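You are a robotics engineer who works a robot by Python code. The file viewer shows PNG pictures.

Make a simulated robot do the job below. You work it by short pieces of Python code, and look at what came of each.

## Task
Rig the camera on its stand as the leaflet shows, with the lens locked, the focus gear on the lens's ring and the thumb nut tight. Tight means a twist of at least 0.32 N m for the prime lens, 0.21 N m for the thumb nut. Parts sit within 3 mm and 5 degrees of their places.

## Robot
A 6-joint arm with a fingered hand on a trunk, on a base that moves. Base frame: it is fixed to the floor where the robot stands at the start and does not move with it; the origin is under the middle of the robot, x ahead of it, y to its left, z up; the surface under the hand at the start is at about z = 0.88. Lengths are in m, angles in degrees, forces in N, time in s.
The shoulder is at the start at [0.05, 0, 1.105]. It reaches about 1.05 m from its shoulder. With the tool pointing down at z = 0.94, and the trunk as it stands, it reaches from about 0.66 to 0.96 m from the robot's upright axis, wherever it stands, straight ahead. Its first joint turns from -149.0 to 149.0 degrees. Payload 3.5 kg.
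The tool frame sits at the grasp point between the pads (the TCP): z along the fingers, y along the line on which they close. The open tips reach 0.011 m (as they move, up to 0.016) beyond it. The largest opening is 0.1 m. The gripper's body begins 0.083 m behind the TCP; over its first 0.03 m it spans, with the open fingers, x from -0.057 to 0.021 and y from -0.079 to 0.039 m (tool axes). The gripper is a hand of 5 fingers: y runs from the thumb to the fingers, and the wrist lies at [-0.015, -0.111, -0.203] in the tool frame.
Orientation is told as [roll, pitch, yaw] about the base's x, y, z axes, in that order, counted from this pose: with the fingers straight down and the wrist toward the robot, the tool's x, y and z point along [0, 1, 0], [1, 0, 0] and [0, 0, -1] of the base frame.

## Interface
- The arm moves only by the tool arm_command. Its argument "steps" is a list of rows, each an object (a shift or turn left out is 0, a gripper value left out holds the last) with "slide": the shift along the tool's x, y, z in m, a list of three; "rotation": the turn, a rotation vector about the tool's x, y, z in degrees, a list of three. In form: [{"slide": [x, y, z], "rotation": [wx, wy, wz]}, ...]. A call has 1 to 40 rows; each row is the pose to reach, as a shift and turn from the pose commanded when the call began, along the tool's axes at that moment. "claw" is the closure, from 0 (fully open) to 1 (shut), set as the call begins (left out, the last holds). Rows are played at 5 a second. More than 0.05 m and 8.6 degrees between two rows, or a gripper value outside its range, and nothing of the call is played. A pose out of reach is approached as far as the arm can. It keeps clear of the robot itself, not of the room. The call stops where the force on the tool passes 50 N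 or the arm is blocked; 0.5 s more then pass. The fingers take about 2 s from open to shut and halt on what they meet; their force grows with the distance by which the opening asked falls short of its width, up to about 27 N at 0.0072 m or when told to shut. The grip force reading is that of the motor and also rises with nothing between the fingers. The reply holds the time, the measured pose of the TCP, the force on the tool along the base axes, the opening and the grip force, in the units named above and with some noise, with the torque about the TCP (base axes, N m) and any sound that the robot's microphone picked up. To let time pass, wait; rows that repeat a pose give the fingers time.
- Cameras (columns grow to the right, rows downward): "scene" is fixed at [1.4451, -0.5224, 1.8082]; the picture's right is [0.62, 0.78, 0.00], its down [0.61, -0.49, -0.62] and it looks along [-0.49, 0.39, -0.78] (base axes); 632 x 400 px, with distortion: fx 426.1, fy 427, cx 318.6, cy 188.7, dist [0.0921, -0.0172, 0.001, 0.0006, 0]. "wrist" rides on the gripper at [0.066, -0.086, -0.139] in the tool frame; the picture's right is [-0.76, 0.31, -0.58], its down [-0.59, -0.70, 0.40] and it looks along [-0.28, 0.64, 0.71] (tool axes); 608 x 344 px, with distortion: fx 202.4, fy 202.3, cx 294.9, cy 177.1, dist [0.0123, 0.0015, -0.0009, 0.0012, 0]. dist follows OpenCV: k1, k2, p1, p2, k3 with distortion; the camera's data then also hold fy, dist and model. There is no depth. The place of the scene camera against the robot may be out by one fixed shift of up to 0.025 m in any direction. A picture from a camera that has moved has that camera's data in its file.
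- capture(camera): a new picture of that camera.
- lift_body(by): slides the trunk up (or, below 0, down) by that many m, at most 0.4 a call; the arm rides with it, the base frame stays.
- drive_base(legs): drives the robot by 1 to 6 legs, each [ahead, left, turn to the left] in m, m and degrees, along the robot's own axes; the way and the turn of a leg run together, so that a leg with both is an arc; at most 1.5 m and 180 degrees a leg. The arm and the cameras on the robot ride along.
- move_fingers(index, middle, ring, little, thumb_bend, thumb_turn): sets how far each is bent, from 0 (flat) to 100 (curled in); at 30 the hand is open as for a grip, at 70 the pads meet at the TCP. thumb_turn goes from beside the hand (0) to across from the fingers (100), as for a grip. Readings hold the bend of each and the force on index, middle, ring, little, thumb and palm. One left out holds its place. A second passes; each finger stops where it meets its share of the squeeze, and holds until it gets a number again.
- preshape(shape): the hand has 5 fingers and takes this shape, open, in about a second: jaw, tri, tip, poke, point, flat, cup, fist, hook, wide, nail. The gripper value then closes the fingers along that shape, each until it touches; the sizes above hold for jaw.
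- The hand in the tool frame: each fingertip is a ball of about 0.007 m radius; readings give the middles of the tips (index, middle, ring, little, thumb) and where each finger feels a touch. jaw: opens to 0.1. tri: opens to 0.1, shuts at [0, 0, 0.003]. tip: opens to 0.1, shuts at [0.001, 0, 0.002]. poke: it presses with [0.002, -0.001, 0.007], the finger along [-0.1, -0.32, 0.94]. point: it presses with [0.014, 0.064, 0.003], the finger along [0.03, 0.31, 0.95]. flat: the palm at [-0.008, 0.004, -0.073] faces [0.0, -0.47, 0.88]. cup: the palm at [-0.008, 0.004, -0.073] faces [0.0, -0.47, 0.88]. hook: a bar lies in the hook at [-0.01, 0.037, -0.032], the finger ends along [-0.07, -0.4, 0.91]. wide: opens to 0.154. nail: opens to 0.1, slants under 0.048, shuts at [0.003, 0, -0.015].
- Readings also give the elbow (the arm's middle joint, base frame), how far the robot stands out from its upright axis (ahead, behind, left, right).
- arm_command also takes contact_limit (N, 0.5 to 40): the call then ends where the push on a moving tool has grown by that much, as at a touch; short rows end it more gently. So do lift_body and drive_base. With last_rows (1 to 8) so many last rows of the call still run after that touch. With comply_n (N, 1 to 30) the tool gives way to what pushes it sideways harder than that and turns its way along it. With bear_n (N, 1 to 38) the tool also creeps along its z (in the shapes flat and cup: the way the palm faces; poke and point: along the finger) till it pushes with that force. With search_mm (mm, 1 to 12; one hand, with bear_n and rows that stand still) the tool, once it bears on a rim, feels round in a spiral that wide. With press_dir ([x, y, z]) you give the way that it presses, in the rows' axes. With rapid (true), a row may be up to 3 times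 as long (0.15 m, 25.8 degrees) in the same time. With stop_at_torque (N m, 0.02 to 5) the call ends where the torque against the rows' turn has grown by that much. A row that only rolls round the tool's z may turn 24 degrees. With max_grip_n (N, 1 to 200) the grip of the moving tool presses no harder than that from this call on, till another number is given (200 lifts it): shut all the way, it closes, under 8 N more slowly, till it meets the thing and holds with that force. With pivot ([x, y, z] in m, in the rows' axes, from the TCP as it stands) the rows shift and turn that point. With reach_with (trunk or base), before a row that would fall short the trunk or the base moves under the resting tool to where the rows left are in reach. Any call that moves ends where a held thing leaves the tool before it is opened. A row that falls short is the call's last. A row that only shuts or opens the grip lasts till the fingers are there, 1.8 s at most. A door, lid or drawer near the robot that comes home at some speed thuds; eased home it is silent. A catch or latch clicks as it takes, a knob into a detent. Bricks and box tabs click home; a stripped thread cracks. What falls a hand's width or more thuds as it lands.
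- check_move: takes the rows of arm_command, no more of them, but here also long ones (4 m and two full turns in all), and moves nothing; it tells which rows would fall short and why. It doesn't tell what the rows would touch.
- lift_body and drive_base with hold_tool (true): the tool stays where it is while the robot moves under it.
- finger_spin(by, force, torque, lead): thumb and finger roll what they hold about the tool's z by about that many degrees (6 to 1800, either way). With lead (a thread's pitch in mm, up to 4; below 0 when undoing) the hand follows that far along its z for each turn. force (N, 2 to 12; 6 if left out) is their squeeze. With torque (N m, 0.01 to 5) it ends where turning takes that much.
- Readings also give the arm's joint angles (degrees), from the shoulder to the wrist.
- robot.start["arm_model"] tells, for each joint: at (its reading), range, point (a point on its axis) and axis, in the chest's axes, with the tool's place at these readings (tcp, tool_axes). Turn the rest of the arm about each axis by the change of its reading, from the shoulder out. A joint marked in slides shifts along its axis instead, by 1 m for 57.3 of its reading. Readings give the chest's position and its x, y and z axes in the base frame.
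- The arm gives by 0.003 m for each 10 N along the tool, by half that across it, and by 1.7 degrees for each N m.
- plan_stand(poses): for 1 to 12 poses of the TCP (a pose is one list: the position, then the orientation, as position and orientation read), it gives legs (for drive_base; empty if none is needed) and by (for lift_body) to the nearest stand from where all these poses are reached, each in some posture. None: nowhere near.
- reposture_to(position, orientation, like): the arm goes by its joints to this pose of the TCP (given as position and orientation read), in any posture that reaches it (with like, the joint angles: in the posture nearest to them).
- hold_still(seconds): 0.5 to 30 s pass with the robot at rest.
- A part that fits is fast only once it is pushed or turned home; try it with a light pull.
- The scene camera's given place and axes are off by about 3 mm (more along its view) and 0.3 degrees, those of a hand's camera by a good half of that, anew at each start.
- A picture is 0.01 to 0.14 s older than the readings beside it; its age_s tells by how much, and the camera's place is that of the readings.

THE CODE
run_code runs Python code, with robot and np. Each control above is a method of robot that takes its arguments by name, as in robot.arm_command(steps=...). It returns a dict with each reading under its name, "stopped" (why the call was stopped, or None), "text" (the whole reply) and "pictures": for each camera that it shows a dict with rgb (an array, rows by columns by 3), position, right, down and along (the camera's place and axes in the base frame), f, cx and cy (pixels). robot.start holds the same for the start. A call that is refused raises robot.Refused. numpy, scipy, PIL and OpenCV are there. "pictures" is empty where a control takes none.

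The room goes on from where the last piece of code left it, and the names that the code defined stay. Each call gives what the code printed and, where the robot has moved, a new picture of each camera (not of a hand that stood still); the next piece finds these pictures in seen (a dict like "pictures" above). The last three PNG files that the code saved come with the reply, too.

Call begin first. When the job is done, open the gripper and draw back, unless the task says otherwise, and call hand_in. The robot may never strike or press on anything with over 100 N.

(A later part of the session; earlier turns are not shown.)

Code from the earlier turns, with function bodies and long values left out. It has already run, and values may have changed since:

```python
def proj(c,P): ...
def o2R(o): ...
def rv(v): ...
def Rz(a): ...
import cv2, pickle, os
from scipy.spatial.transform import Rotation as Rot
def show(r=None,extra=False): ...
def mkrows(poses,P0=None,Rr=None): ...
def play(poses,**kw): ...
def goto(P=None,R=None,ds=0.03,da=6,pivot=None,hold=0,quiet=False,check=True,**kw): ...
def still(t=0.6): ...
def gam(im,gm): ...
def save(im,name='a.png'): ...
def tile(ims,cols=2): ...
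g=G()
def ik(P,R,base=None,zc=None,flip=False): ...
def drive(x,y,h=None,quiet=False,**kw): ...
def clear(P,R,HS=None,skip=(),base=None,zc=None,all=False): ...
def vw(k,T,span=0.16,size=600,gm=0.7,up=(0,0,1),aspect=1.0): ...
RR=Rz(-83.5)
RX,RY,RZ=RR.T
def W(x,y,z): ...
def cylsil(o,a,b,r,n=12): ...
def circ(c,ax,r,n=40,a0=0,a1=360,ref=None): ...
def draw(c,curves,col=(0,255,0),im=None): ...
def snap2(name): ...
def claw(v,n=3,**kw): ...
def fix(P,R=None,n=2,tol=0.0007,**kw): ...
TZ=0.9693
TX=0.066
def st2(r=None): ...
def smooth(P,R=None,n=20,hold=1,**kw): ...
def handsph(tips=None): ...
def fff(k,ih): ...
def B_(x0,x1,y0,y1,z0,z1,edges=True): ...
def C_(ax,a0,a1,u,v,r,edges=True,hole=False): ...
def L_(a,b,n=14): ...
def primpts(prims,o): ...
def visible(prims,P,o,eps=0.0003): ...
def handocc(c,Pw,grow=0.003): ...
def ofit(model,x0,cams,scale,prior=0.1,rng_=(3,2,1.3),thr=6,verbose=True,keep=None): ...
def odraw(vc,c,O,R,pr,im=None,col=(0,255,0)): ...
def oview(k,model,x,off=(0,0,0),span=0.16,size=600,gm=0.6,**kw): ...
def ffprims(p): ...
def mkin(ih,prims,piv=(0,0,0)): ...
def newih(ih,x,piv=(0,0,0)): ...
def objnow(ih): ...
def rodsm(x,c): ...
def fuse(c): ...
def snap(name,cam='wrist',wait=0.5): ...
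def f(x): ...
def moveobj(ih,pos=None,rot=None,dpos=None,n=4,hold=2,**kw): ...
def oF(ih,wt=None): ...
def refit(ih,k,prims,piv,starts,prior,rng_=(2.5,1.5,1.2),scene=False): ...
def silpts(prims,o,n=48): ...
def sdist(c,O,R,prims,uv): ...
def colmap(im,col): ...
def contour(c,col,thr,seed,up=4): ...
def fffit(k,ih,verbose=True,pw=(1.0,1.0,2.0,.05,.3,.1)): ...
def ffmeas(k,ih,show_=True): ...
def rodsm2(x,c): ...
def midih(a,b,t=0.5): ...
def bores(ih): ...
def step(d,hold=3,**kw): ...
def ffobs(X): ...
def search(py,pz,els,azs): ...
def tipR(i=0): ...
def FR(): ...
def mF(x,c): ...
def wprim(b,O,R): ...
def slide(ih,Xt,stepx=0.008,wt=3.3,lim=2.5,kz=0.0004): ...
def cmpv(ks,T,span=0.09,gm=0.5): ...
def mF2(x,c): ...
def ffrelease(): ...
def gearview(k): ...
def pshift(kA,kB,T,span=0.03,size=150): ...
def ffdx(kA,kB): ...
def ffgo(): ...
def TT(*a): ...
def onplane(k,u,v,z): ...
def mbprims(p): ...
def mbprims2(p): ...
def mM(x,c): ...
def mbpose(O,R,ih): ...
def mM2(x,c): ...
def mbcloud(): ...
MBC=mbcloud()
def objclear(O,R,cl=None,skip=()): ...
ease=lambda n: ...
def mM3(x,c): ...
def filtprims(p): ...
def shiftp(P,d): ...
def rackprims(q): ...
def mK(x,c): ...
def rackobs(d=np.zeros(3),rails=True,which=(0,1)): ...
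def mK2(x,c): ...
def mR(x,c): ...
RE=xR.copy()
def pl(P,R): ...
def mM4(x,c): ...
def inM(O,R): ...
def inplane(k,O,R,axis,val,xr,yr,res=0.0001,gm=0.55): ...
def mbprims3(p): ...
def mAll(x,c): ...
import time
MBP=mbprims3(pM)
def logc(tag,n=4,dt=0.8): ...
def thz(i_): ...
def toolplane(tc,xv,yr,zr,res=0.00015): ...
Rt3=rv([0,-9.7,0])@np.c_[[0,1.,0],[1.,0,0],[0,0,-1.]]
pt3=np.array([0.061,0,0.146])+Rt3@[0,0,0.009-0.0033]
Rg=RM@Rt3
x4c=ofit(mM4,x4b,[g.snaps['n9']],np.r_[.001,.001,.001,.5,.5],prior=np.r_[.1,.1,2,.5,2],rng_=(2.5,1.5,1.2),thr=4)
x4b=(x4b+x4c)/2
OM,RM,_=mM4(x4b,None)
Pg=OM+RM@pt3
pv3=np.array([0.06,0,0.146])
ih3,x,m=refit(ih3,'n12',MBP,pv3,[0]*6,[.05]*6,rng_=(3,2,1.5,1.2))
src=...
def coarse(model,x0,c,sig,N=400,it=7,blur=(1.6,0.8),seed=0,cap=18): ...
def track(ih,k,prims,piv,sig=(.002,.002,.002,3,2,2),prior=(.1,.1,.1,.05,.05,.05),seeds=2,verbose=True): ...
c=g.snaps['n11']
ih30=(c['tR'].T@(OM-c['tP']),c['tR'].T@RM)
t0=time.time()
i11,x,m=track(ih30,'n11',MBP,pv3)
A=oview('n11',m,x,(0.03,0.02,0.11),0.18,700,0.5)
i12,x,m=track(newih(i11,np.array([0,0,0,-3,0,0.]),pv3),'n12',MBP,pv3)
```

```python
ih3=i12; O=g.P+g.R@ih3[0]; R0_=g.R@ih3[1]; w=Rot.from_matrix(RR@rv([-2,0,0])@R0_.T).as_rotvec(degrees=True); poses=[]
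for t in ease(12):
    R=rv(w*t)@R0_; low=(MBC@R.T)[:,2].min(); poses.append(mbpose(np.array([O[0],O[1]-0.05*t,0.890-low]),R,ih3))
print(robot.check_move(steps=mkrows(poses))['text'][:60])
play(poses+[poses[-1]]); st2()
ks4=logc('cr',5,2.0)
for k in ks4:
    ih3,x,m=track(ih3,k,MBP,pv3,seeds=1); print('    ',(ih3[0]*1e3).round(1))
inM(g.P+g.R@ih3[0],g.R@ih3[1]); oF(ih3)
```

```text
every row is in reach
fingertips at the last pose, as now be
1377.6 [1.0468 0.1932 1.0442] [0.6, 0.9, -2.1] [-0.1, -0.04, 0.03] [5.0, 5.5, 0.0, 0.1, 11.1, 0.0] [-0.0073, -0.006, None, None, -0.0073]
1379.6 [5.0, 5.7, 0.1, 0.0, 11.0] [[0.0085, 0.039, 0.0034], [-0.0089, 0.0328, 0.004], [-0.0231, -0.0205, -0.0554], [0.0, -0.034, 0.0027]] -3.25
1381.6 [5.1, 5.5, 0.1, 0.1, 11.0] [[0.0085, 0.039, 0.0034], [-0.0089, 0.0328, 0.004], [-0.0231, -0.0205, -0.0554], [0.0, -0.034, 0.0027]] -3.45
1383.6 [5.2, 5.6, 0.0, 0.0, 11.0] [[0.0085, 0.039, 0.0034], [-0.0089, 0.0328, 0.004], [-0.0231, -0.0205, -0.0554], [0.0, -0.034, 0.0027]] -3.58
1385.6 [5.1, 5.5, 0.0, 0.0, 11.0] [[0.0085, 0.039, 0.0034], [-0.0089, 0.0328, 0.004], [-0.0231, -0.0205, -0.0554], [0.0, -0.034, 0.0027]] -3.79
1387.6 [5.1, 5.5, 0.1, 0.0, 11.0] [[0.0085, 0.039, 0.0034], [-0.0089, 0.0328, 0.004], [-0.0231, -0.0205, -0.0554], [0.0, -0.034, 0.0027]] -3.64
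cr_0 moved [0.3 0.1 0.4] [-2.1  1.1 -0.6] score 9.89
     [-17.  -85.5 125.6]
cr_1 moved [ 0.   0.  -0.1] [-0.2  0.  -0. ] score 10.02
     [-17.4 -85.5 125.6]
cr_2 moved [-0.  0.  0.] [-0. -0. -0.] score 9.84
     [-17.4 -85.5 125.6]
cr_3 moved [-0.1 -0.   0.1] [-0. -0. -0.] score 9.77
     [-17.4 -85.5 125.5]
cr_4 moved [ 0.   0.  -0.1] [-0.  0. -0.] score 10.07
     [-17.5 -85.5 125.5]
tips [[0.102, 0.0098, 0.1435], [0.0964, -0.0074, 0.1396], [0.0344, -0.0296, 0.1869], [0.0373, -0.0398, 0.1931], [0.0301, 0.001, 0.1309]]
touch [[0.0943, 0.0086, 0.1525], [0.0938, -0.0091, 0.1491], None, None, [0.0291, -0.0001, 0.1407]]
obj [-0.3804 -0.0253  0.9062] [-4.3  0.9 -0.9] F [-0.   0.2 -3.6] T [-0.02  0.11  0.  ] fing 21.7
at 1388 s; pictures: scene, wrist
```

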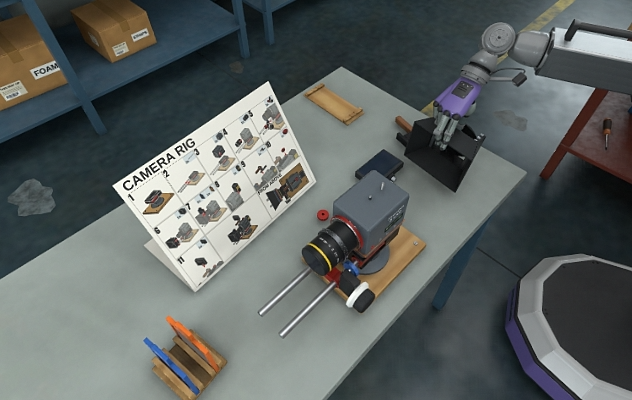

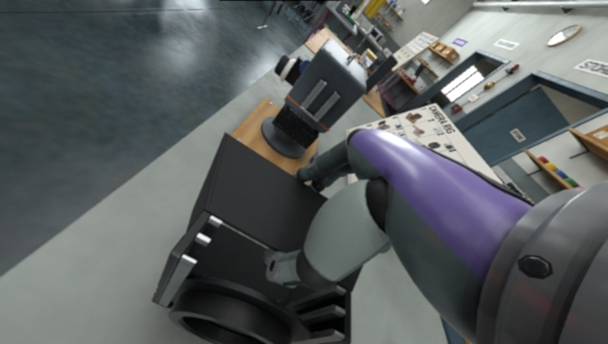

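```python
def opath(ih,way,ds=0.018,da=4.0,cl=None,skip=(),run=True,C=np.zeros(3),minc=0.004,**kw):
    """carry the held thing through way=[(O,R),...] with eased legs"""
    O=g.cP+g.cR@ih[0]; R=g.cR@ih[1]; poses=[]; objs=[]
    for O1,R1 in way:
        w=Rot.from_matrix(R1@R.T).as_rotvec(degrees=True); a=O+R@C; b=O1+R1@C
        P0_=mbpose(O,R,ih)[0]; P1_=mbpose(O1,R1,ih)[0]
        n=int(max(2,np.ceil(1.57*max(np.linalg.norm(b-a)/ds,np.linalg.norm(P1_-P0_)/ds,np.linalg.norm(w)/da))))
        for t in ease(n):
            Rt_=rv(w*t)@R; Ot=a+(b-a)*t-Rt_@C; objs.append((Ot,Rt_)); poses.append(mbpose(Ot,Rt_,ih))
        O,R=O1,R1
    HS=handsph(); hc=min(clear(p,r,HS,skip) for p,r in poses)
    oc=min((min(objclear(o,r,cl,skip).items(),key=lambda a:a[1])[::-1] for o,r in objs))
    sub=poses if len(poses)<=40 else [poses[int(i)] for i in np.linspace(0,len(poses)-1,40)]
    txt=robot.check_move(steps=mkrows(sub))['text'].split('\n')[0]; print('rows',len(poses),'hand',(round(hc[0],3),hc[1]),'thing',oc,txt[:260])
    ok=txt.startswith('every row is in reach') and hc[0]>minc and oc[0]>minc
    if not ok: raise RuntimeError('path refused')
    if run: 
        r=play(poses+[poses[-1]],**kw)
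        if r['stopped']: show(r)
        return r
O=g.cP+g.cR@ih3[0]; R=g.cR@ih3[1]; b=g.r['robot x, y, heading']; Rb=Rz(b[2])
Rc=Rb@rv([-4,0,0]); Oc=np.array([b[0],b[1],1.18])+Rb@[0.66,0,0]; print(Oc)
opath(ih3,[(O+[0,0,0.06],R),(Oc,Rc)],C=np.array([0.04,0,0.08]))
st2(); snap2('n13'); ih3,x,m=track(ih3,'n13',MBP,pv3,seeds=1); print(g.r['joint angles'],g.r['stands out'])
```

```text
[1.0413 0.3628 1.18  ]
rows 32 hand (0.15, 'handle') thing (0.014, 'table') every row is in reach
1395.1 [0.9951 0.3255 1.3186] [-0.3, 0.4, -3.9] [-0.09, 0.13, 0.03] [5.1, 5.3, 0.1, 0.0, 10.6, 0.1] [-0.0064, -0.0051, None, None, -0.0078]
n13 moved [-0.3 -0.1 -0.3] [-0.8  1.1 -0.3] score 8.29
[2.1, 119.9, 0.0, 7.0, 5.4, -73.3, -1.6] [0.774, 0.312, 0.31, 0.31]
at 1396 s; pictures: scene, wrist
```

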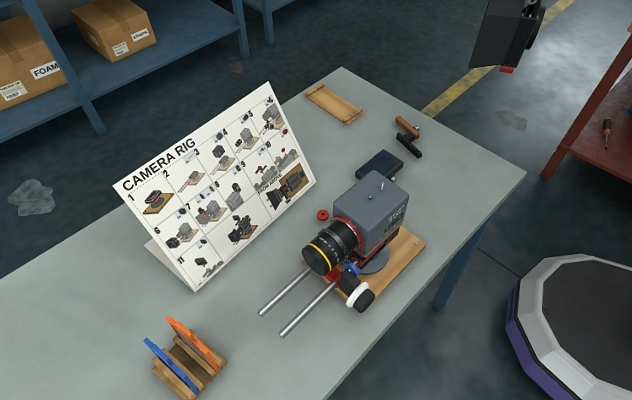

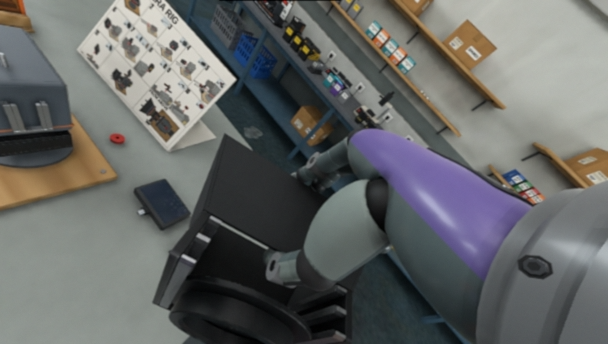

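```python
thr=[pl(*mbpose(W(X,0,z),RR@rv([ro,0,0]),ih3)) for X,z,ro in((0.295,0.969,-3),(0.295,1.03,0),(0.22,0.969,0),(0.168,0.969,0),(0.168,1.0,0))]
for b in [(1.67,0.05),(1.70,0.02),(1.66,0.10),(1.72,-0.03)]:
    print(b,[ik(np.array(p[:3]),o2R(p[3:]),base=(b[0],b[1],-150))[0][[0,3,4,5,6]].tolist() for p in (thr[0],thr[1],thr[3],thr[4])])
drive(1.68,0.05); st2()
print(robot.plan_stand(poses=thr)['text'])
snap2('n14'); ih3,x,m=track(ih3,'n14',MBP,pv3,seeds=1)
```

```text
(1.67, 0.05) [[-3.9, 9.7, 44.8, -80.1, -63.1], [-3.2, 11.1, 45.7, -85.7, -58.0], [7.4, 7.8, 47.9, -90.2, -68.6], [7.4, 8.1, 48.0, -92.1, -66.5]]
(1.7, 0.02) [[-0.3, 10.2, 45.7, -82.6, -65.7], [0.3, 11.6, 46.6, -88.1, -60.6], [11.0, 8.8, 48.4, -92.7, -71.1], [11.0, 9.1, 48.5, -94.6, -69.0]]
(1.66, 0.1) [[-8.0, 10.9, 43.8, -77.1, -60.3], [-7.2, 12.2, 44.6, -82.7, -55.5], [2.8, 8.5, 47.2, -86.8, -65.6], [2.8, 8.8, 47.2, -88.7, -63.6]]
(1.72, -0.03) [[4.5, 9.9, 46.7, -86.1, -68.9], [4.9, 11.4, 47.6, -91.5, -63.6], [15.9, 9.1, 48.7, -96.3, -74.3], [15.9, 9.4, 49.0, -98.1, -72.3]]
t 1399.5 P [1.0568, -0.3161, 1.3186] o [3.6, -9.7, -149.0] F [0.4, -0.9, -3.7] T [-0.12, 0.08, 0.0] w 0.0584 gf 11.8 stop: None
   > touch: [[0.0084, 0.0335, -0.0067], [-0.0089, 0.0333, -0.0075], -, -, [-0.0005, -0.0347, -0.0074]]
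   base [1.6718, 0.0522, -150.1] [0.774, 0.342, 0.31, 0.31]
1399.5 [ 1.0568 -0.3161  1.3186] [0.4, -0.9, -3.7] [-0.12, 0.08, 0.0] [5.7, 5.9, 0.0, 0.0, 11.3, 0.0] [-0.0067, -0.0075, None, None, -0.0074]
legs: [[0.075, -0.075, 0.0]]
by: 0.0
n14 moved [ 0.  -0.2 -0.3] [-1.4 -0.6 -0.2] score 9.0
at 1400 s; pictures: scene, wrist
```

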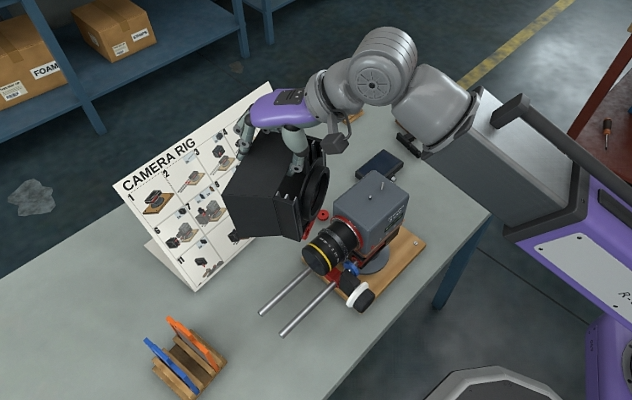

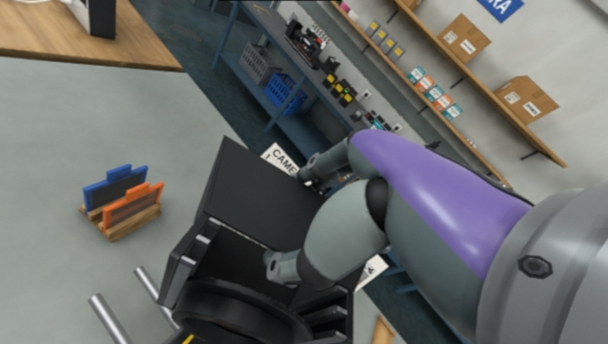

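```python
drive(1.64,0.16,quiet=True); st2()
thr=[pl(*mbpose(W(X,0,z),RR@rv([ro,0,0]),ih3)) for X,z,ro in((0.295,0.969,-3),(0.295,1.03,0),(0.22,0.969,0),(0.168,0.969,0),(0.168,1.0,0))]
print(robot.plan_stand(poses=thr)['text'])
Rr=RR@rv([-3,0,0])
opath(ih3,[(W(0.296,0.0,1.12),Rr),(W(0.296,0.0,1.025),Rr)],C=np.array([0.04,0,0.08]))
st2(); snap2('n15'); ih3,x,m=track(ih3,'n15',MBP,pv3,seeds=1); print(g.r['joint angles']); oF(ih3)
save(tile([oview('n15',m,x,(0.03,0.02,0.11),0.2,700,0.5),oview('n15s',m,x,(0.03,0.0,0.07),0.28,700,0.5)]))
```

```text
1401.3 [ 1.0229 -0.2059  1.3181] [0.6, -0.3, -4.1] [-0.11, 0.1, 0.0] [6.3, 6.1, 0.0, 0.0, 11.3, 0.0] [-0.0066, -0.006, None, None, -0.0077]
legs: [[0.075, 0.0, 0.0]]
by: 0.0
rows 36 hand (0.147, 'k6') thing (0.027, 'k6') every row is in reach
1409.5 [ 1.1461 -0.4742  1.1668] [0.4, -0.6, -3.2] [-0.13, -0.06, 0.0] [5.6, 4.9, 0.1, 0.1, 10.8, 0.0] [-0.006, -0.0072, None, None, -0.0083]
n15 moved [0.3 0.5 0.3] [-2.3  0.8 -0.5] score 9.78
[-13.1, 101.8, 0.0, 13.0, 41.7, -78.3, -52.6]
obj [ 0.294  -0.0051  1.0277] [-5.3  0.7 -0.5] F [ 0.3  0.2 -3.6] T [-0.06  0.15  0.01] fing 21.2
at 1410 s; pictures: scene, wrist, a.png
```

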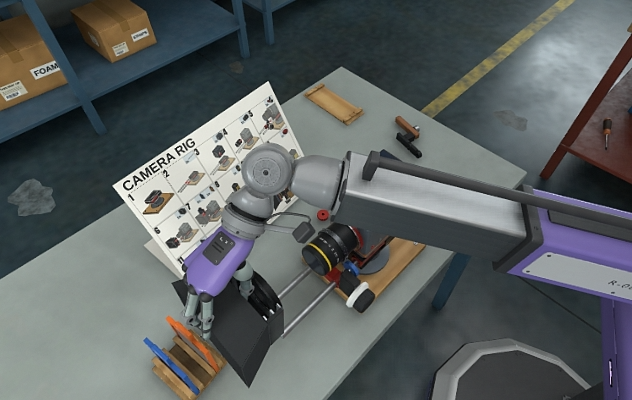

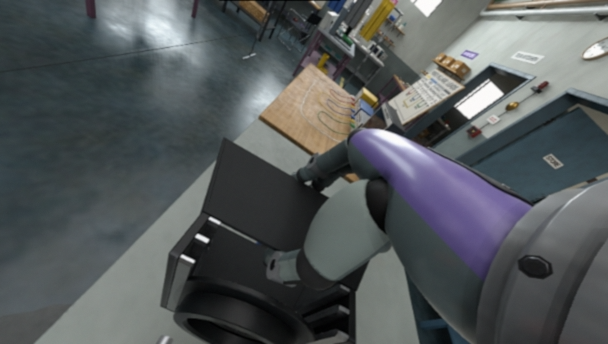

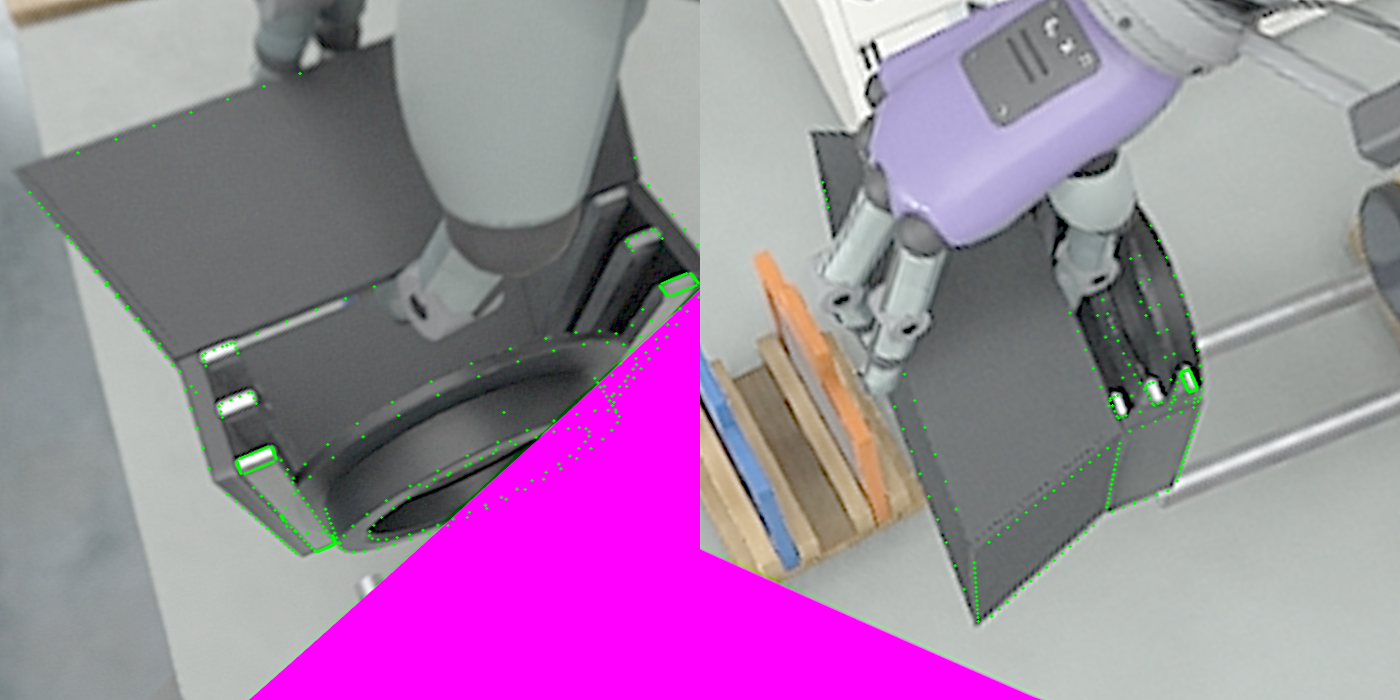

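```python
YT,ZT=0.0018,0.9694
moveobj(ih3,pos=(0.294,YT+0.003,0.985),rot=(-1.5,0,0),n=10); moveobj(ih3,pos=(0.294,YT+0.003,ZT),n=5,contact_limit=2)
still(0.8); snap2('n16'); ih3,x,m=track(ih3,'n16',MBP,pv3,seeds=1); oF(ih3); print(g.r['joint angles'],g.r['touch'])
def mbshow(k):
    m=mkin(ih3,MBP,pv3); x=np.zeros(6); ims=[]
    for kk,off,sp in((k,(0.0,0.02,0.05),0.16),(k+'s',(0.0,0.0,0.05),0.24)):
        c=g.snaps[kk]; O,R,pr=m(x,c); v=vw(kk,O+R@np.array(off),sp,700,0.55); im=odraw(v,c,O,R,pr); rods=[]
        for j,y in((0,0.03),(3,-0.03)):
            a=W(TX,y,TZ); b=W(*RE[j:j+3]); rods+=cylsil(c['position'],a+(b-a)*0.6,b,0.0075)+[circ(b,RX,0.0075)]
        im=draw(v,rods,(255,0,0),im); im=draw(v,[circ(O+R@[0,y,0],R[:,0],0.0085) for y in(0.03,-0.03)],(0,128,255),im); ims.append(im)
    save(tile(ims))
mbshow('n16')
```

```text
n16 moved [-0.  -0.   0.3] [-1.4  0.  -0.1] score 9.71
obj [0.2919 0.0027 0.9723] [-3.1  0.2 -0.1] F [ 0.   0.3 -3.9] T [-0.03  0.12  0.01] fing 20.5  
[-12.4, 97.1, 0.0, 12.8, 44.8, -77.3, -54.6] [[0.0088, 0.033, -0.0057], [-0.0084, 0.0324, -0.0065], None, None, [0.0, -0.0344, -0.0082]]
at 1415 s; pictures: scene, wrist, a.png
```

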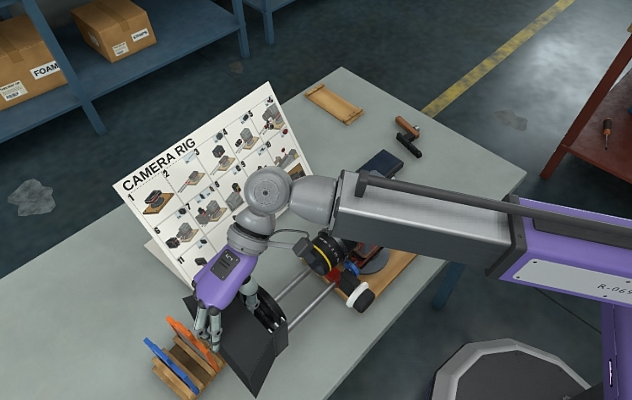

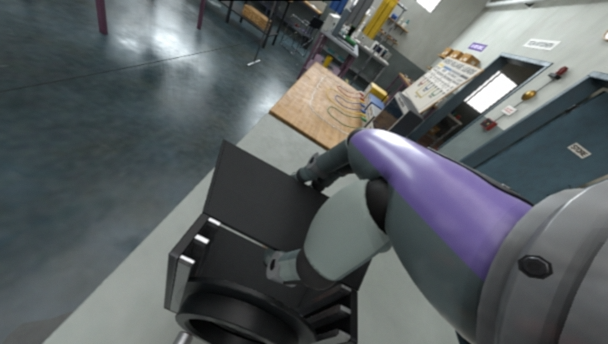

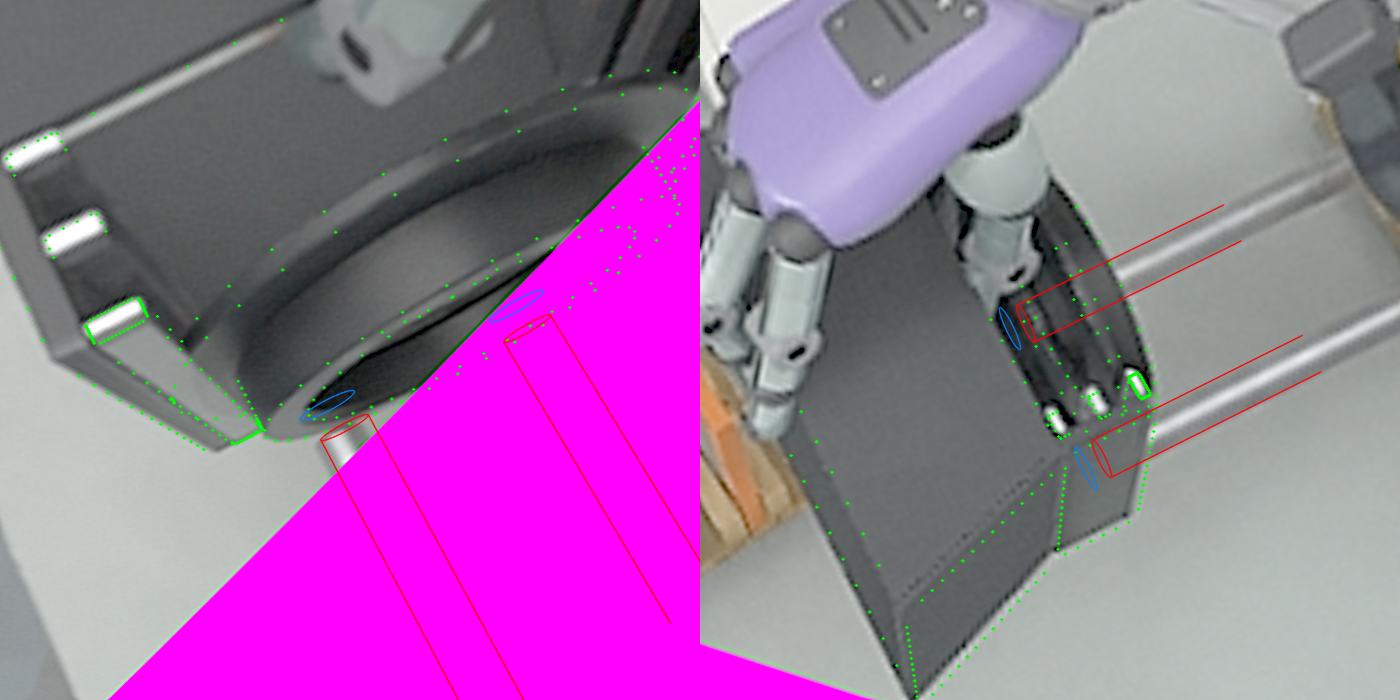

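```python
YT=0.003
moveobj(ih3,pos=(0.291,YT,ZT),n=4); still(0.5); oF(ih3); snap('n17'); ih3,x,m=track(ih3,'n17',MBP,pv3,sig=(.001,.001,.001,1.5,1,1),seeds=1); oF(ih3)
p,w=objnow(ih3)
if abs(p[1]-YT)>0.0007 or abs(p[2]-ZT)>0.0007: moveobj(ih3,pos=(None,YT,ZT),n=3); oF(ih3)
for i in range(10):
    F=step([-0.001,0,0],hold=3); oF(ih3)
    if F[0]>0.8: break
snap2('n18'); ih3,x,m=track(ih3,'n18',MBP,pv3,sig=(.001,.001,.001,1.5,1,1),seeds=1); oF(ih3); mbshow('n18')
```

```text
obj [0.2908 0.0029 0.9686] [-3.2  0.2 -0.2] F [-0.3  0.  -3.7] T [-0.05  0.09 -0.  ] fing 20.5  
n17 moved [-0. -0.  0.] [ 0.  0. -0.] score 9.67
obj [0.2901 0.0035 0.9685] [-3.1  0.3 -0.2] F [ 0.   0.2 -3.2] T [-0.04  0.05  0.01] fing 20.4  
obj [0.291  0.0031 0.9699] [-3.1  0.3 -0.2] F [ 0.1 -0.2 -3.6] T [ 0.    0.12 -0.03] fing 20.3  
obj [0.291  0.0031 0.9698] [-3.1  0.3 -0.2] F [-0.1 -0.2 -3.7] T [-0.01  0.09 -0.03] fing 20.8  
obj [0.2895 0.0014 0.9695] [-3.1  0.3 -0.2] F [-0.4  0.  -3.8] T [-0.01  0.02  0.02] fing 20.7  
obj [0.2889 0.001  0.9693] [-3.1  0.3 -0.2] F [ 0.3  0.1 -3.5] T [-0.03  0.11 -0.03] fing 21.0  
obj [0.2863 0.0015 0.9683] [-3.1  0.3 -0.2] F [ 0.5  0.  -3.7] T [-0.04  0.19 -0.01] fing 20.8  
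obj [0.2864 0.0014 0.9683] [-3.1  0.3 -0.2] F [ 0.1  0.  -3.3] T [-0.03  0.1   0.02] fing 20.5  
obj [0.2849 0.0019 0.9673] [-3.1  0.3 -0.2] F [ 0.1  0.3 -3.8] T [-0.05  0.1   0.02] fing 20.7  
obj [0.2839 0.0028 0.968 ] [-3.1  0.3 -0.2] F [ 0.2  0.  -3.6] T [-0.03  0.14 -0.01] fing 20.6  
obj [0.2842 0.0026 0.9678] [-3.1  0.3 -0.2] F [ 0.2  0.1 -3.6] T [-0.02  0.13 -0.02] fing 20.0  
obj [0.2824 0.0015 0.968 ] [-3.1  0.3 -0.2] F [-0.5  0.1 -4.1] T [-0.05  0.12  0.04] fing 20.6  
obj [0.2805 0.0014 0.9677] [-3.1  0.2 -0.2] F [-0.  -0.2 -4.2] T [-0.03  0.08 -0.03] fing 21.2  
n18 moved [-0.1  0.1  0. ] [ 0.1 -0.3 -0.6] score 9.54
obj [0.2812 0.0029 0.9676] [-3.  -0.1 -0.8] F [ 0.3 -0.1 -4.2] T [-0.01  0.15 -0.01] fing 21.3
at 1429 s; pictures: scene, wrist, a.png
```

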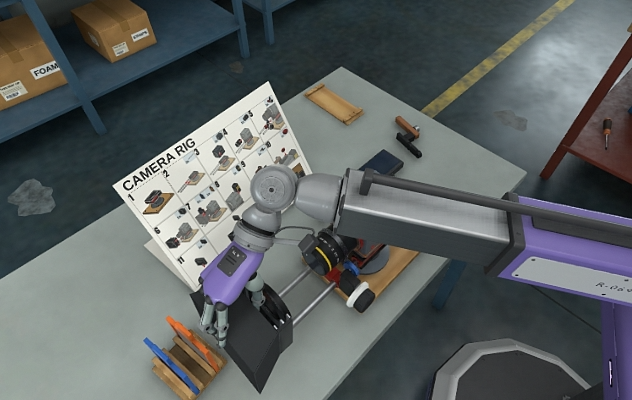

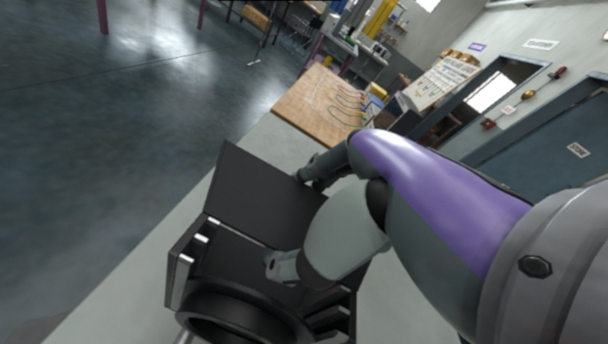

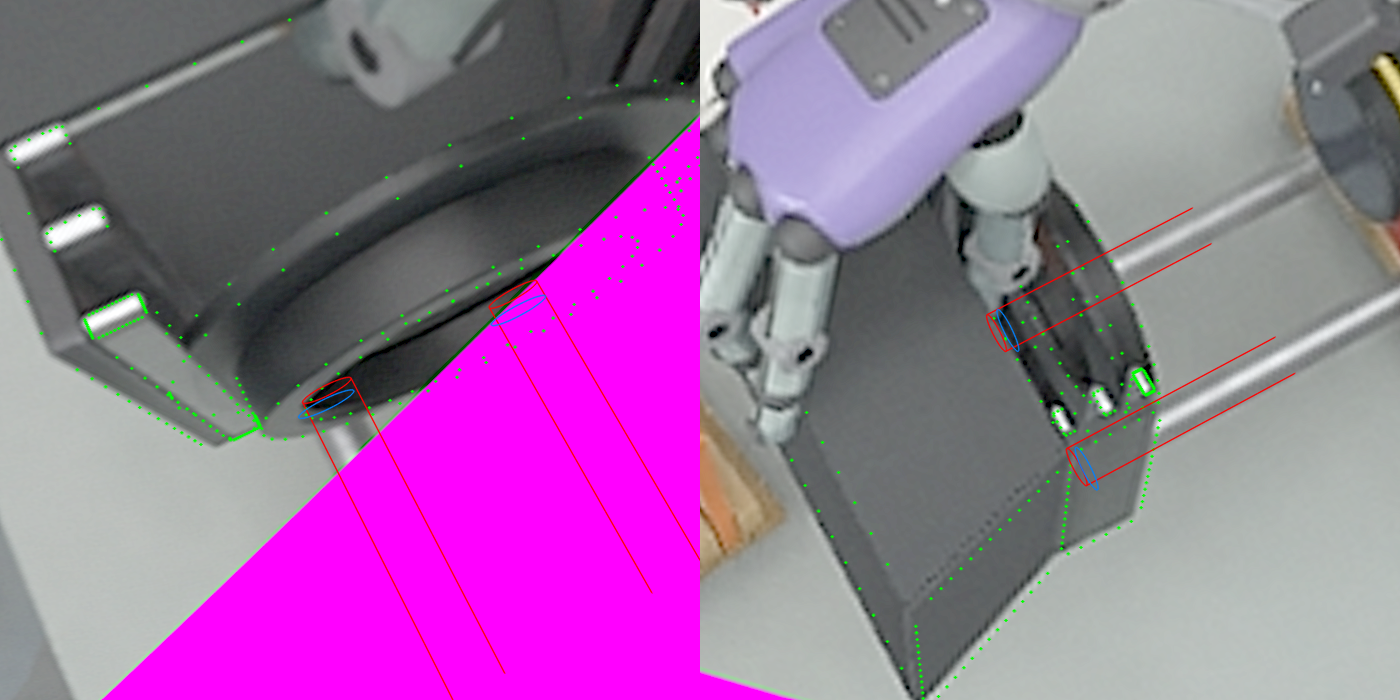

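```python
for i in range(12):
    F=step([-0.002,0,0],hold=2); oF(ih3)
    if F[0]>1.3: break
snap2('n19'); ih3,x,m=track(ih3,'n19',MBP,pv3,sig=(.001,.001,.001,1.5,1,1),seeds=1); oF(ih3); mbshow('n19')
```

```text
obj [0.2797 0.003  0.9687] [-3.  -0.1 -0.8] F [-0.2  0.2 -4.8] T [-0.05  0.1   0.01] fing 21.4  
obj [0.2778 0.002  0.9684] [-2.9 -0.1 -0.8] F [ 0.5  0.1 -4.7] T [-0.02  0.09 -0.06] fing 23.0  
obj [0.2756 0.0032 0.9673] [-3.  -0.1 -0.8] F [ 0.1 -0.  -4.4] T [ 0.02  0.1  -0.01] fing 21.1  
obj [0.2727 0.0023 0.9681] [-3.  -0.1 -0.8] F [-0.3  0.2 -4.4] T [-0.04  0.04  0.03] fing 21.7  
obj [0.2709 0.0028 0.9679] [-3.  -0.2 -0.8] F [ 0.2  0.  -5.6] T [-0.02  0.14 -0.  ] fing 22.3  
obj [0.269  0.0024 0.97  ] [-3.  -0.3 -0.8] F [ 0.4  0.7 -5. ] T [-0.12  0.07  0.05] fing 22.6  
obj [0.2679 0.0009 0.9692] [-3.  -0.3 -0.8] F [ 0.3  0.2 -5. ] T [-0.04  0.1  -0.01] fing 22.9  
obj [0.2652 0.0022 0.9685] [-3.  -0.2 -0.8] F [ 0.4  0.  -4.8] T [0.01 0.13 0.03] fing 22.0  
obj [0.2631 0.003  0.9689] [-3.  -0.2 -0.8] F [ 0.4  0.5 -5.3] T [-0.06  0.13  0.01] fing 22.7  
obj [0.262  0.0026 0.9683] [-3.  -0.2 -0.8] F [ 0.7 -0.  -5.4] T [0.02 0.17 0.02] fing 22.9  
obj [0.2598 0.0024 0.9673] [-3.  -0.2 -0.8] F [ 0.3  0.1 -5.4] T [-0.04  0.12  0.02] fing 21.7  
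obj [0.2581 0.0018 0.969 ] [-3.  -0.2 -0.8] F [ 0.6  0.3 -5. ] T [-0.06  0.14  0.02] fing 22.4  
n19 moved [ 0.3  0.1 -0.5] [-0.1 -0.9  0.1] score 9.21
obj [0.26   0.0027 0.9683] [-3.  -1.1 -0.7] F [ 1.2 -0.1 -5.2] T [-0.01  0.24 -0.05] fing 21.8
at 1438 s; pictures: scene, wrist, a.png
```

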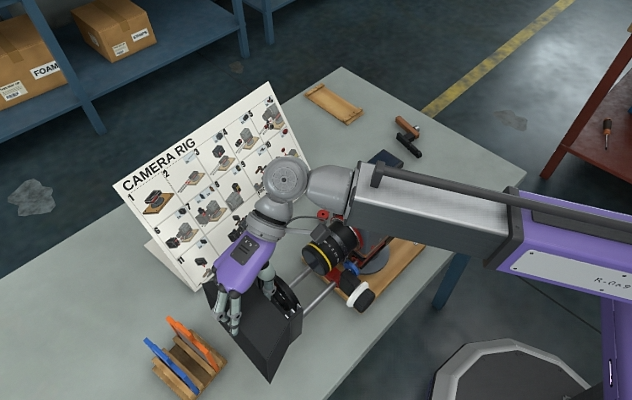

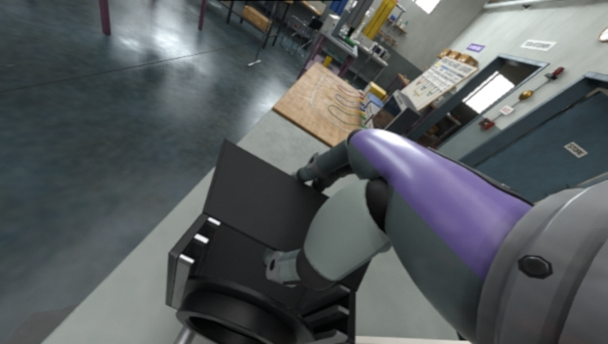

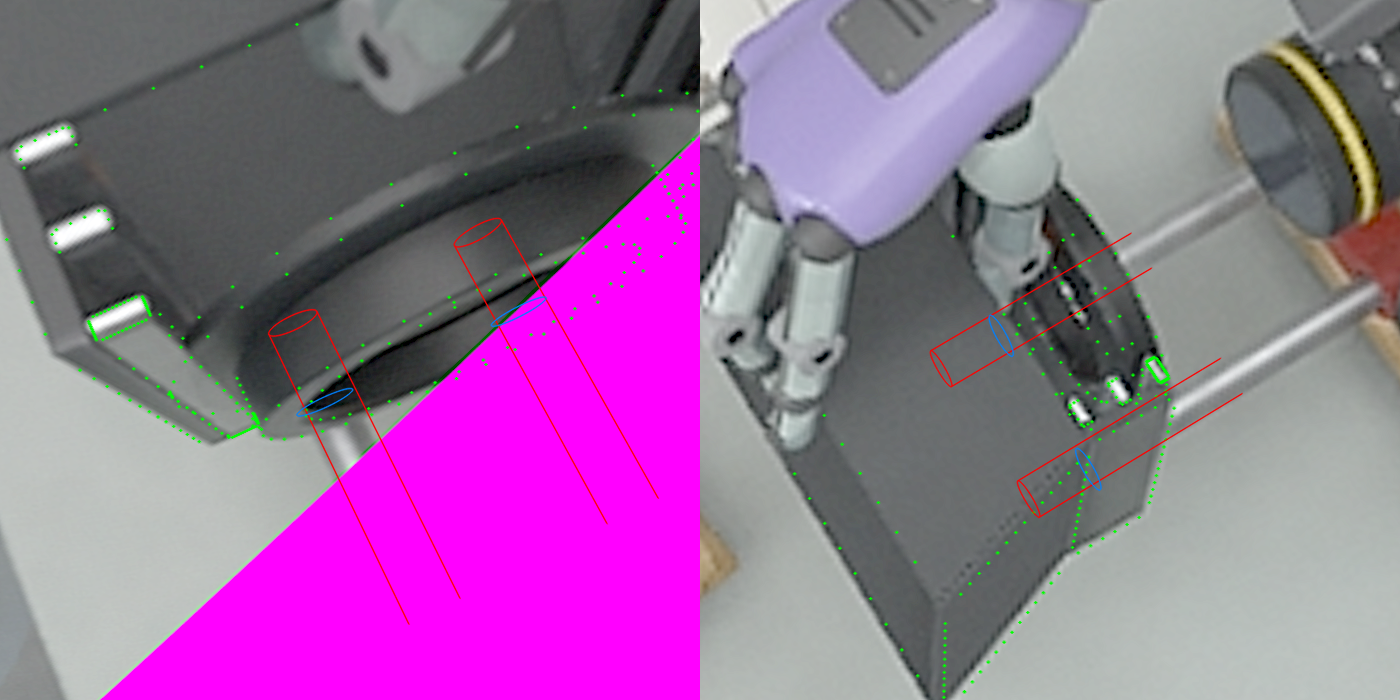

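```python
moveobj(ih3,rot=(-1.5,0,0),dpos=(0,-0.0005,-0.002),n=4); oF(ih3)
def slide2(ih,Xt,stepx=0.006,wt=3.5,lim=1.6,kz=0.0005,droll=0):
    for i in range(40):
        p,w=objnow(ih); d=Xt-p[0]
        if d>-0.001: return True
        F=FR(); dz=np.clip((F[2]+wt)*kz,-0.001,0.001) if abs(F[2]+wt)>0.6 else 0; dy=np.clip(F[1]*kz*2,-0.001,0.001) if abs(F[1])>0.6 else 0
        r=goto(g.cP+RR@np.array([max(d,-stepx),dy,dz]),ds=0.003,hold=2,contact_limit=3,quiet=True); F,T=oF(ih)
        if r['stopped'] or F[0]>lim: return False
slide2(ih3,0.225); snap('n20'); ih3,x,m=track(ih3,'n20',MBP,pv3,sig=(.001,.001,.001,1.5,1,1),seeds=1); oF(ih3)
moveobj(ih3,rot=(-0.3,0,0),dpos=(0,0,0),n=4); oF(ih3)
slide2(ih3,0.192); snap2('n21'); ih3,x,m=track(ih3,'n21',MBP,pv3,sig=(.001,.001,.001,1.5,1,1),seeds=1); oF(ih3); mbshow('n21'); print(g.r['joint angles'])
```

```text
obj [0.2604 0.0019 0.965 ] [-1.5  0.  -0.1] F [ 0.2  0.2 -2.9] T [-0.04  0.09  0.  ] fing 19.5  
obj [0.2558 0.0019 0.9661] [-1.5  0.  -0.1] F [ 0.4  0.3 -2.7] T [-0.02  0.09  0.  ] fing 19.7  
obj [0.25   0.0025 0.9655] [-1.5 -0.1 -0.1] F [ 0.3 -0.2 -3.6] T [ 0.06  0.05 -0.03] fing 20.8  
obj [0.2438 0.0014 0.967 ] [-1.5 -0.1 -0.1] F [ 0.1  0.2 -4.3] T [-0.06  0.11 -0.03] fing 21.0  
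obj [0.2362 0.0023 0.9666] [-1.5 -0.1 -0.1] F [-0.   0.3 -4.4] T [-0.03  0.09 -0.05] fing 21.1  
obj [ 0.2305 -0.0003  0.9664] [-1.5  0.  -0.1] F [-0.3  0.2 -3.1] T [0.01 0.03 0.01] fing 20.4  
obj [0.2249 0.0013 0.9656] [-1.5  0.  -0.1] F [ 0.1  0.1 -3.8] T [ 0.02  0.13 -0.02] fing 20.3  
n20 moved [-0.2  0.2  0.6] [0.  1.3 0.2] score 9.47
obj [0.221  0.0016 0.9675] [-1.4  1.4  0. ] F [ 0.2  0.2 -3. ] T [-0.04  0.13  0.05] fing 20.2  
obj [0.2211 0.0011 0.9678] [-0.2  0.2 -0. ] F [-0.5  0.2 -5. ] T [-0.01  0.12  0.04] fing 20.8  
obj [0.2162 0.0023 0.9667] [-0.2  0.2 -0. ] F [ 0.4  0.5 -3.3] T [-0.01  0.13  0.03] fing 20.1  
obj [0.2089 0.0028 0.9674] [-0.2  0.2 -0.1] F [-0.3  0.5 -3.4] T [-0.07  0.07 -0.01] fing 20.0  
obj [0.203  0.0032 0.9666] [-0.2  0.2 -0.1] F [ 0.1  0.4 -3.1] T [-0.02  0.08 -0.  ] fing 19.2  
obj [0.1955 0.0023 0.9674] [-0.2  0.2 -0. ] F [ 0.5  0.4 -3.4] T [-0.05  0.13  0.01] fing 19.8  
obj [0.1925 0.0037 0.9689] [-0.2  0.2 -0. ] F [-0.2 -0.  -3.3] T [ 0.01  0.05 -0.  ] fing 19.3  
n21 moved [-0.2  0.1  0.4] [-0.4  0.2  0.4] score 9.11
obj [0.1927 0.0026 0.9687] [-0.6  0.4  0.4] F [-0.1  0.3 -3.7] T [-0.01  0.11  0.03] fing 19.3  
[-4.6, 96.7, 0.0, 10.5, 48.2, -84.5, -58.9]
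at 1453 s; pictures: scene, wrist, a.png
```

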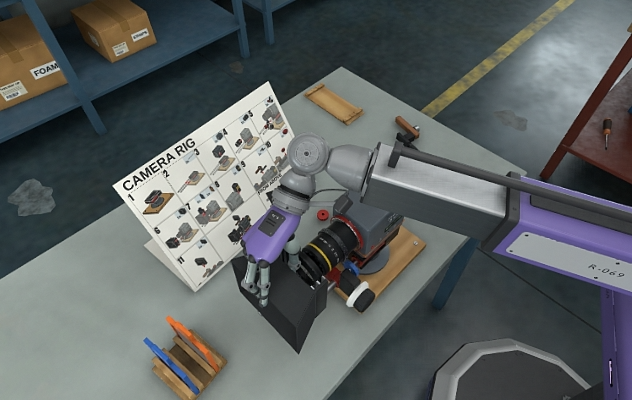

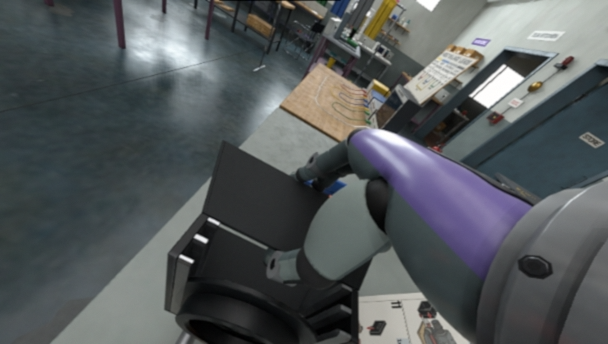

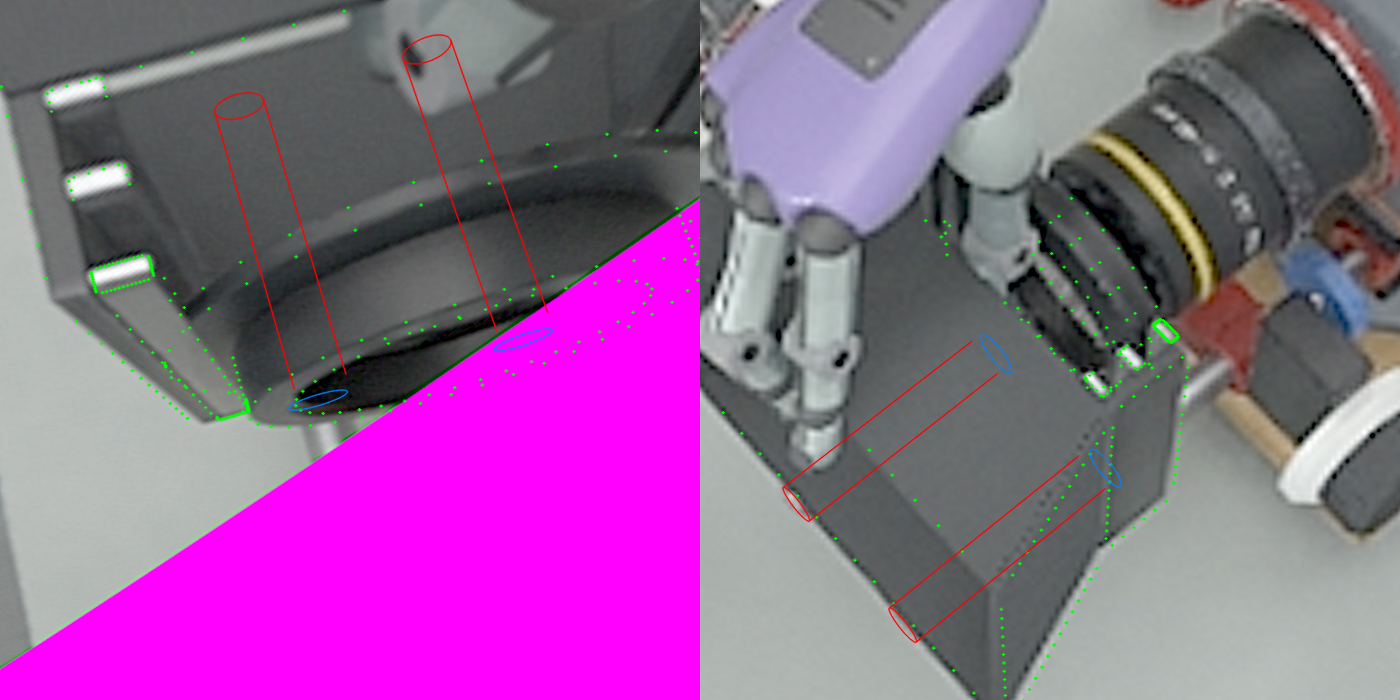

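```python
step([0,-0.001,0],hold=1)
ok=slide2(ih3,0.160,stepx=0.0025,lim=1.5); print(ok)
snap2('n22'); ih3,x,m=track(ih3,'n22',MBP,pv3,sig=(.001,.001,.001,1.5,1,1),seeds=1); oF(ih3); mbshow('n22'); print(g.r['joint angles'])
```

```text
obj [0.19   0.0002 0.9666] [-0.6  0.3  0.3] F [-0.5  0.6 -3.3] T [-0.07  0.02  0.  ] fing 19.4  
obj [ 0.1871 -0.0001  0.967 ] [-0.7  0.3  0.3] F [ 0.1 -0.3 -2.9] T [0.01 0.07 0.  ] fing 19.3  
obj [0.1855 0.0003 0.9668] [-0.7  0.3  0.3] F [ 0.1  0.3 -3. ] T [-0.01  0.09  0.02] fing 19.7  
obj [0.1834 0.0006 0.9668] [-0.7  0.3  0.2] F [-0.3  0.3 -3.6] T [-0.01  0.04  0.  ] fing 20.5  
obj [0.1799 0.0011 0.9684] [-0.6  0.3  0.2] F [-0.5  0.9 -3.8] T [-0.12 -0.    0.05] fing 20.6  
obj [0.1779 0.0003 0.967 ] [-0.7  0.2  0.2] F [ 0.   0.4 -3.8] T [-0.03  0.13  0.  ] fing 20.0  
obj [0.1759 0.0007 0.9667] [-0.7  0.2  0.3] F [ 1.8  0.6 -3.6] T [-0.04  0.33  0.07] fing 21.8  
False
n22 moved [ 0.2 -0.6  0.8] [ 0.6 -0.9  0.5] score 8.64
obj [0.1778 0.0009 0.9668] [-0.  -0.7  1. ] F [ 2.3  0.4 -2.9] T [0.01 0.3  0.03] fing 21.6  
[-3.1, 96.8, 0.0, 10.1, 48.5, -85.6, -59.9]
at 1460 s; pictures: scene, wrist, a.png
```

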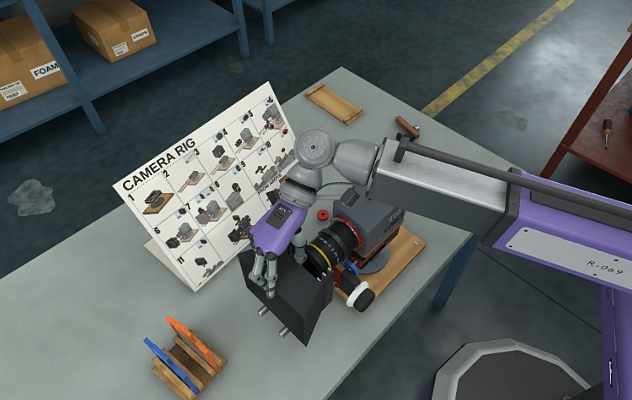

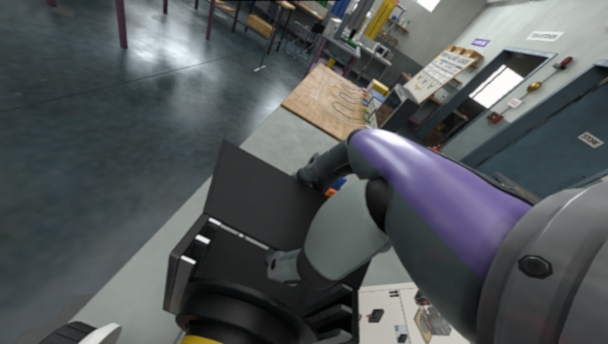

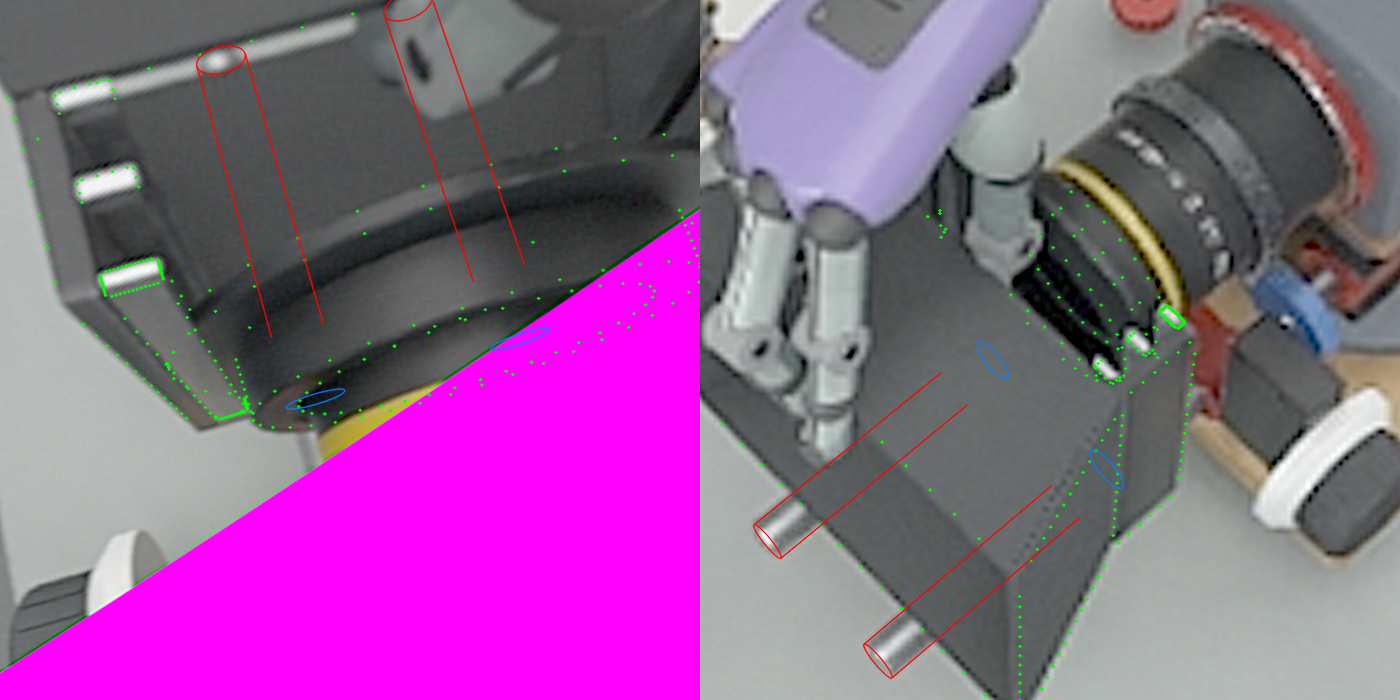

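```python
for i in range(5):
    F=step([0,0,0.0007],hold=3); oF(ih3)
    if F[0]<0.8 or F[2]<-7.5: break
```

```text
obj [0.1787 0.0016 0.967 ] [ 0.  -0.7  0.9] F [ 0.9 -0.2 -5.2] T [0.05 0.25 0.02] fing 22.0  
obj [0.178  0.001  0.9682] [-0.1 -0.8  1. ] F [ 0.5  0.1 -5.5] T [-0.02  0.18  0.05] fing 22.5
at 1462 s; pictures: scene, wrist
```

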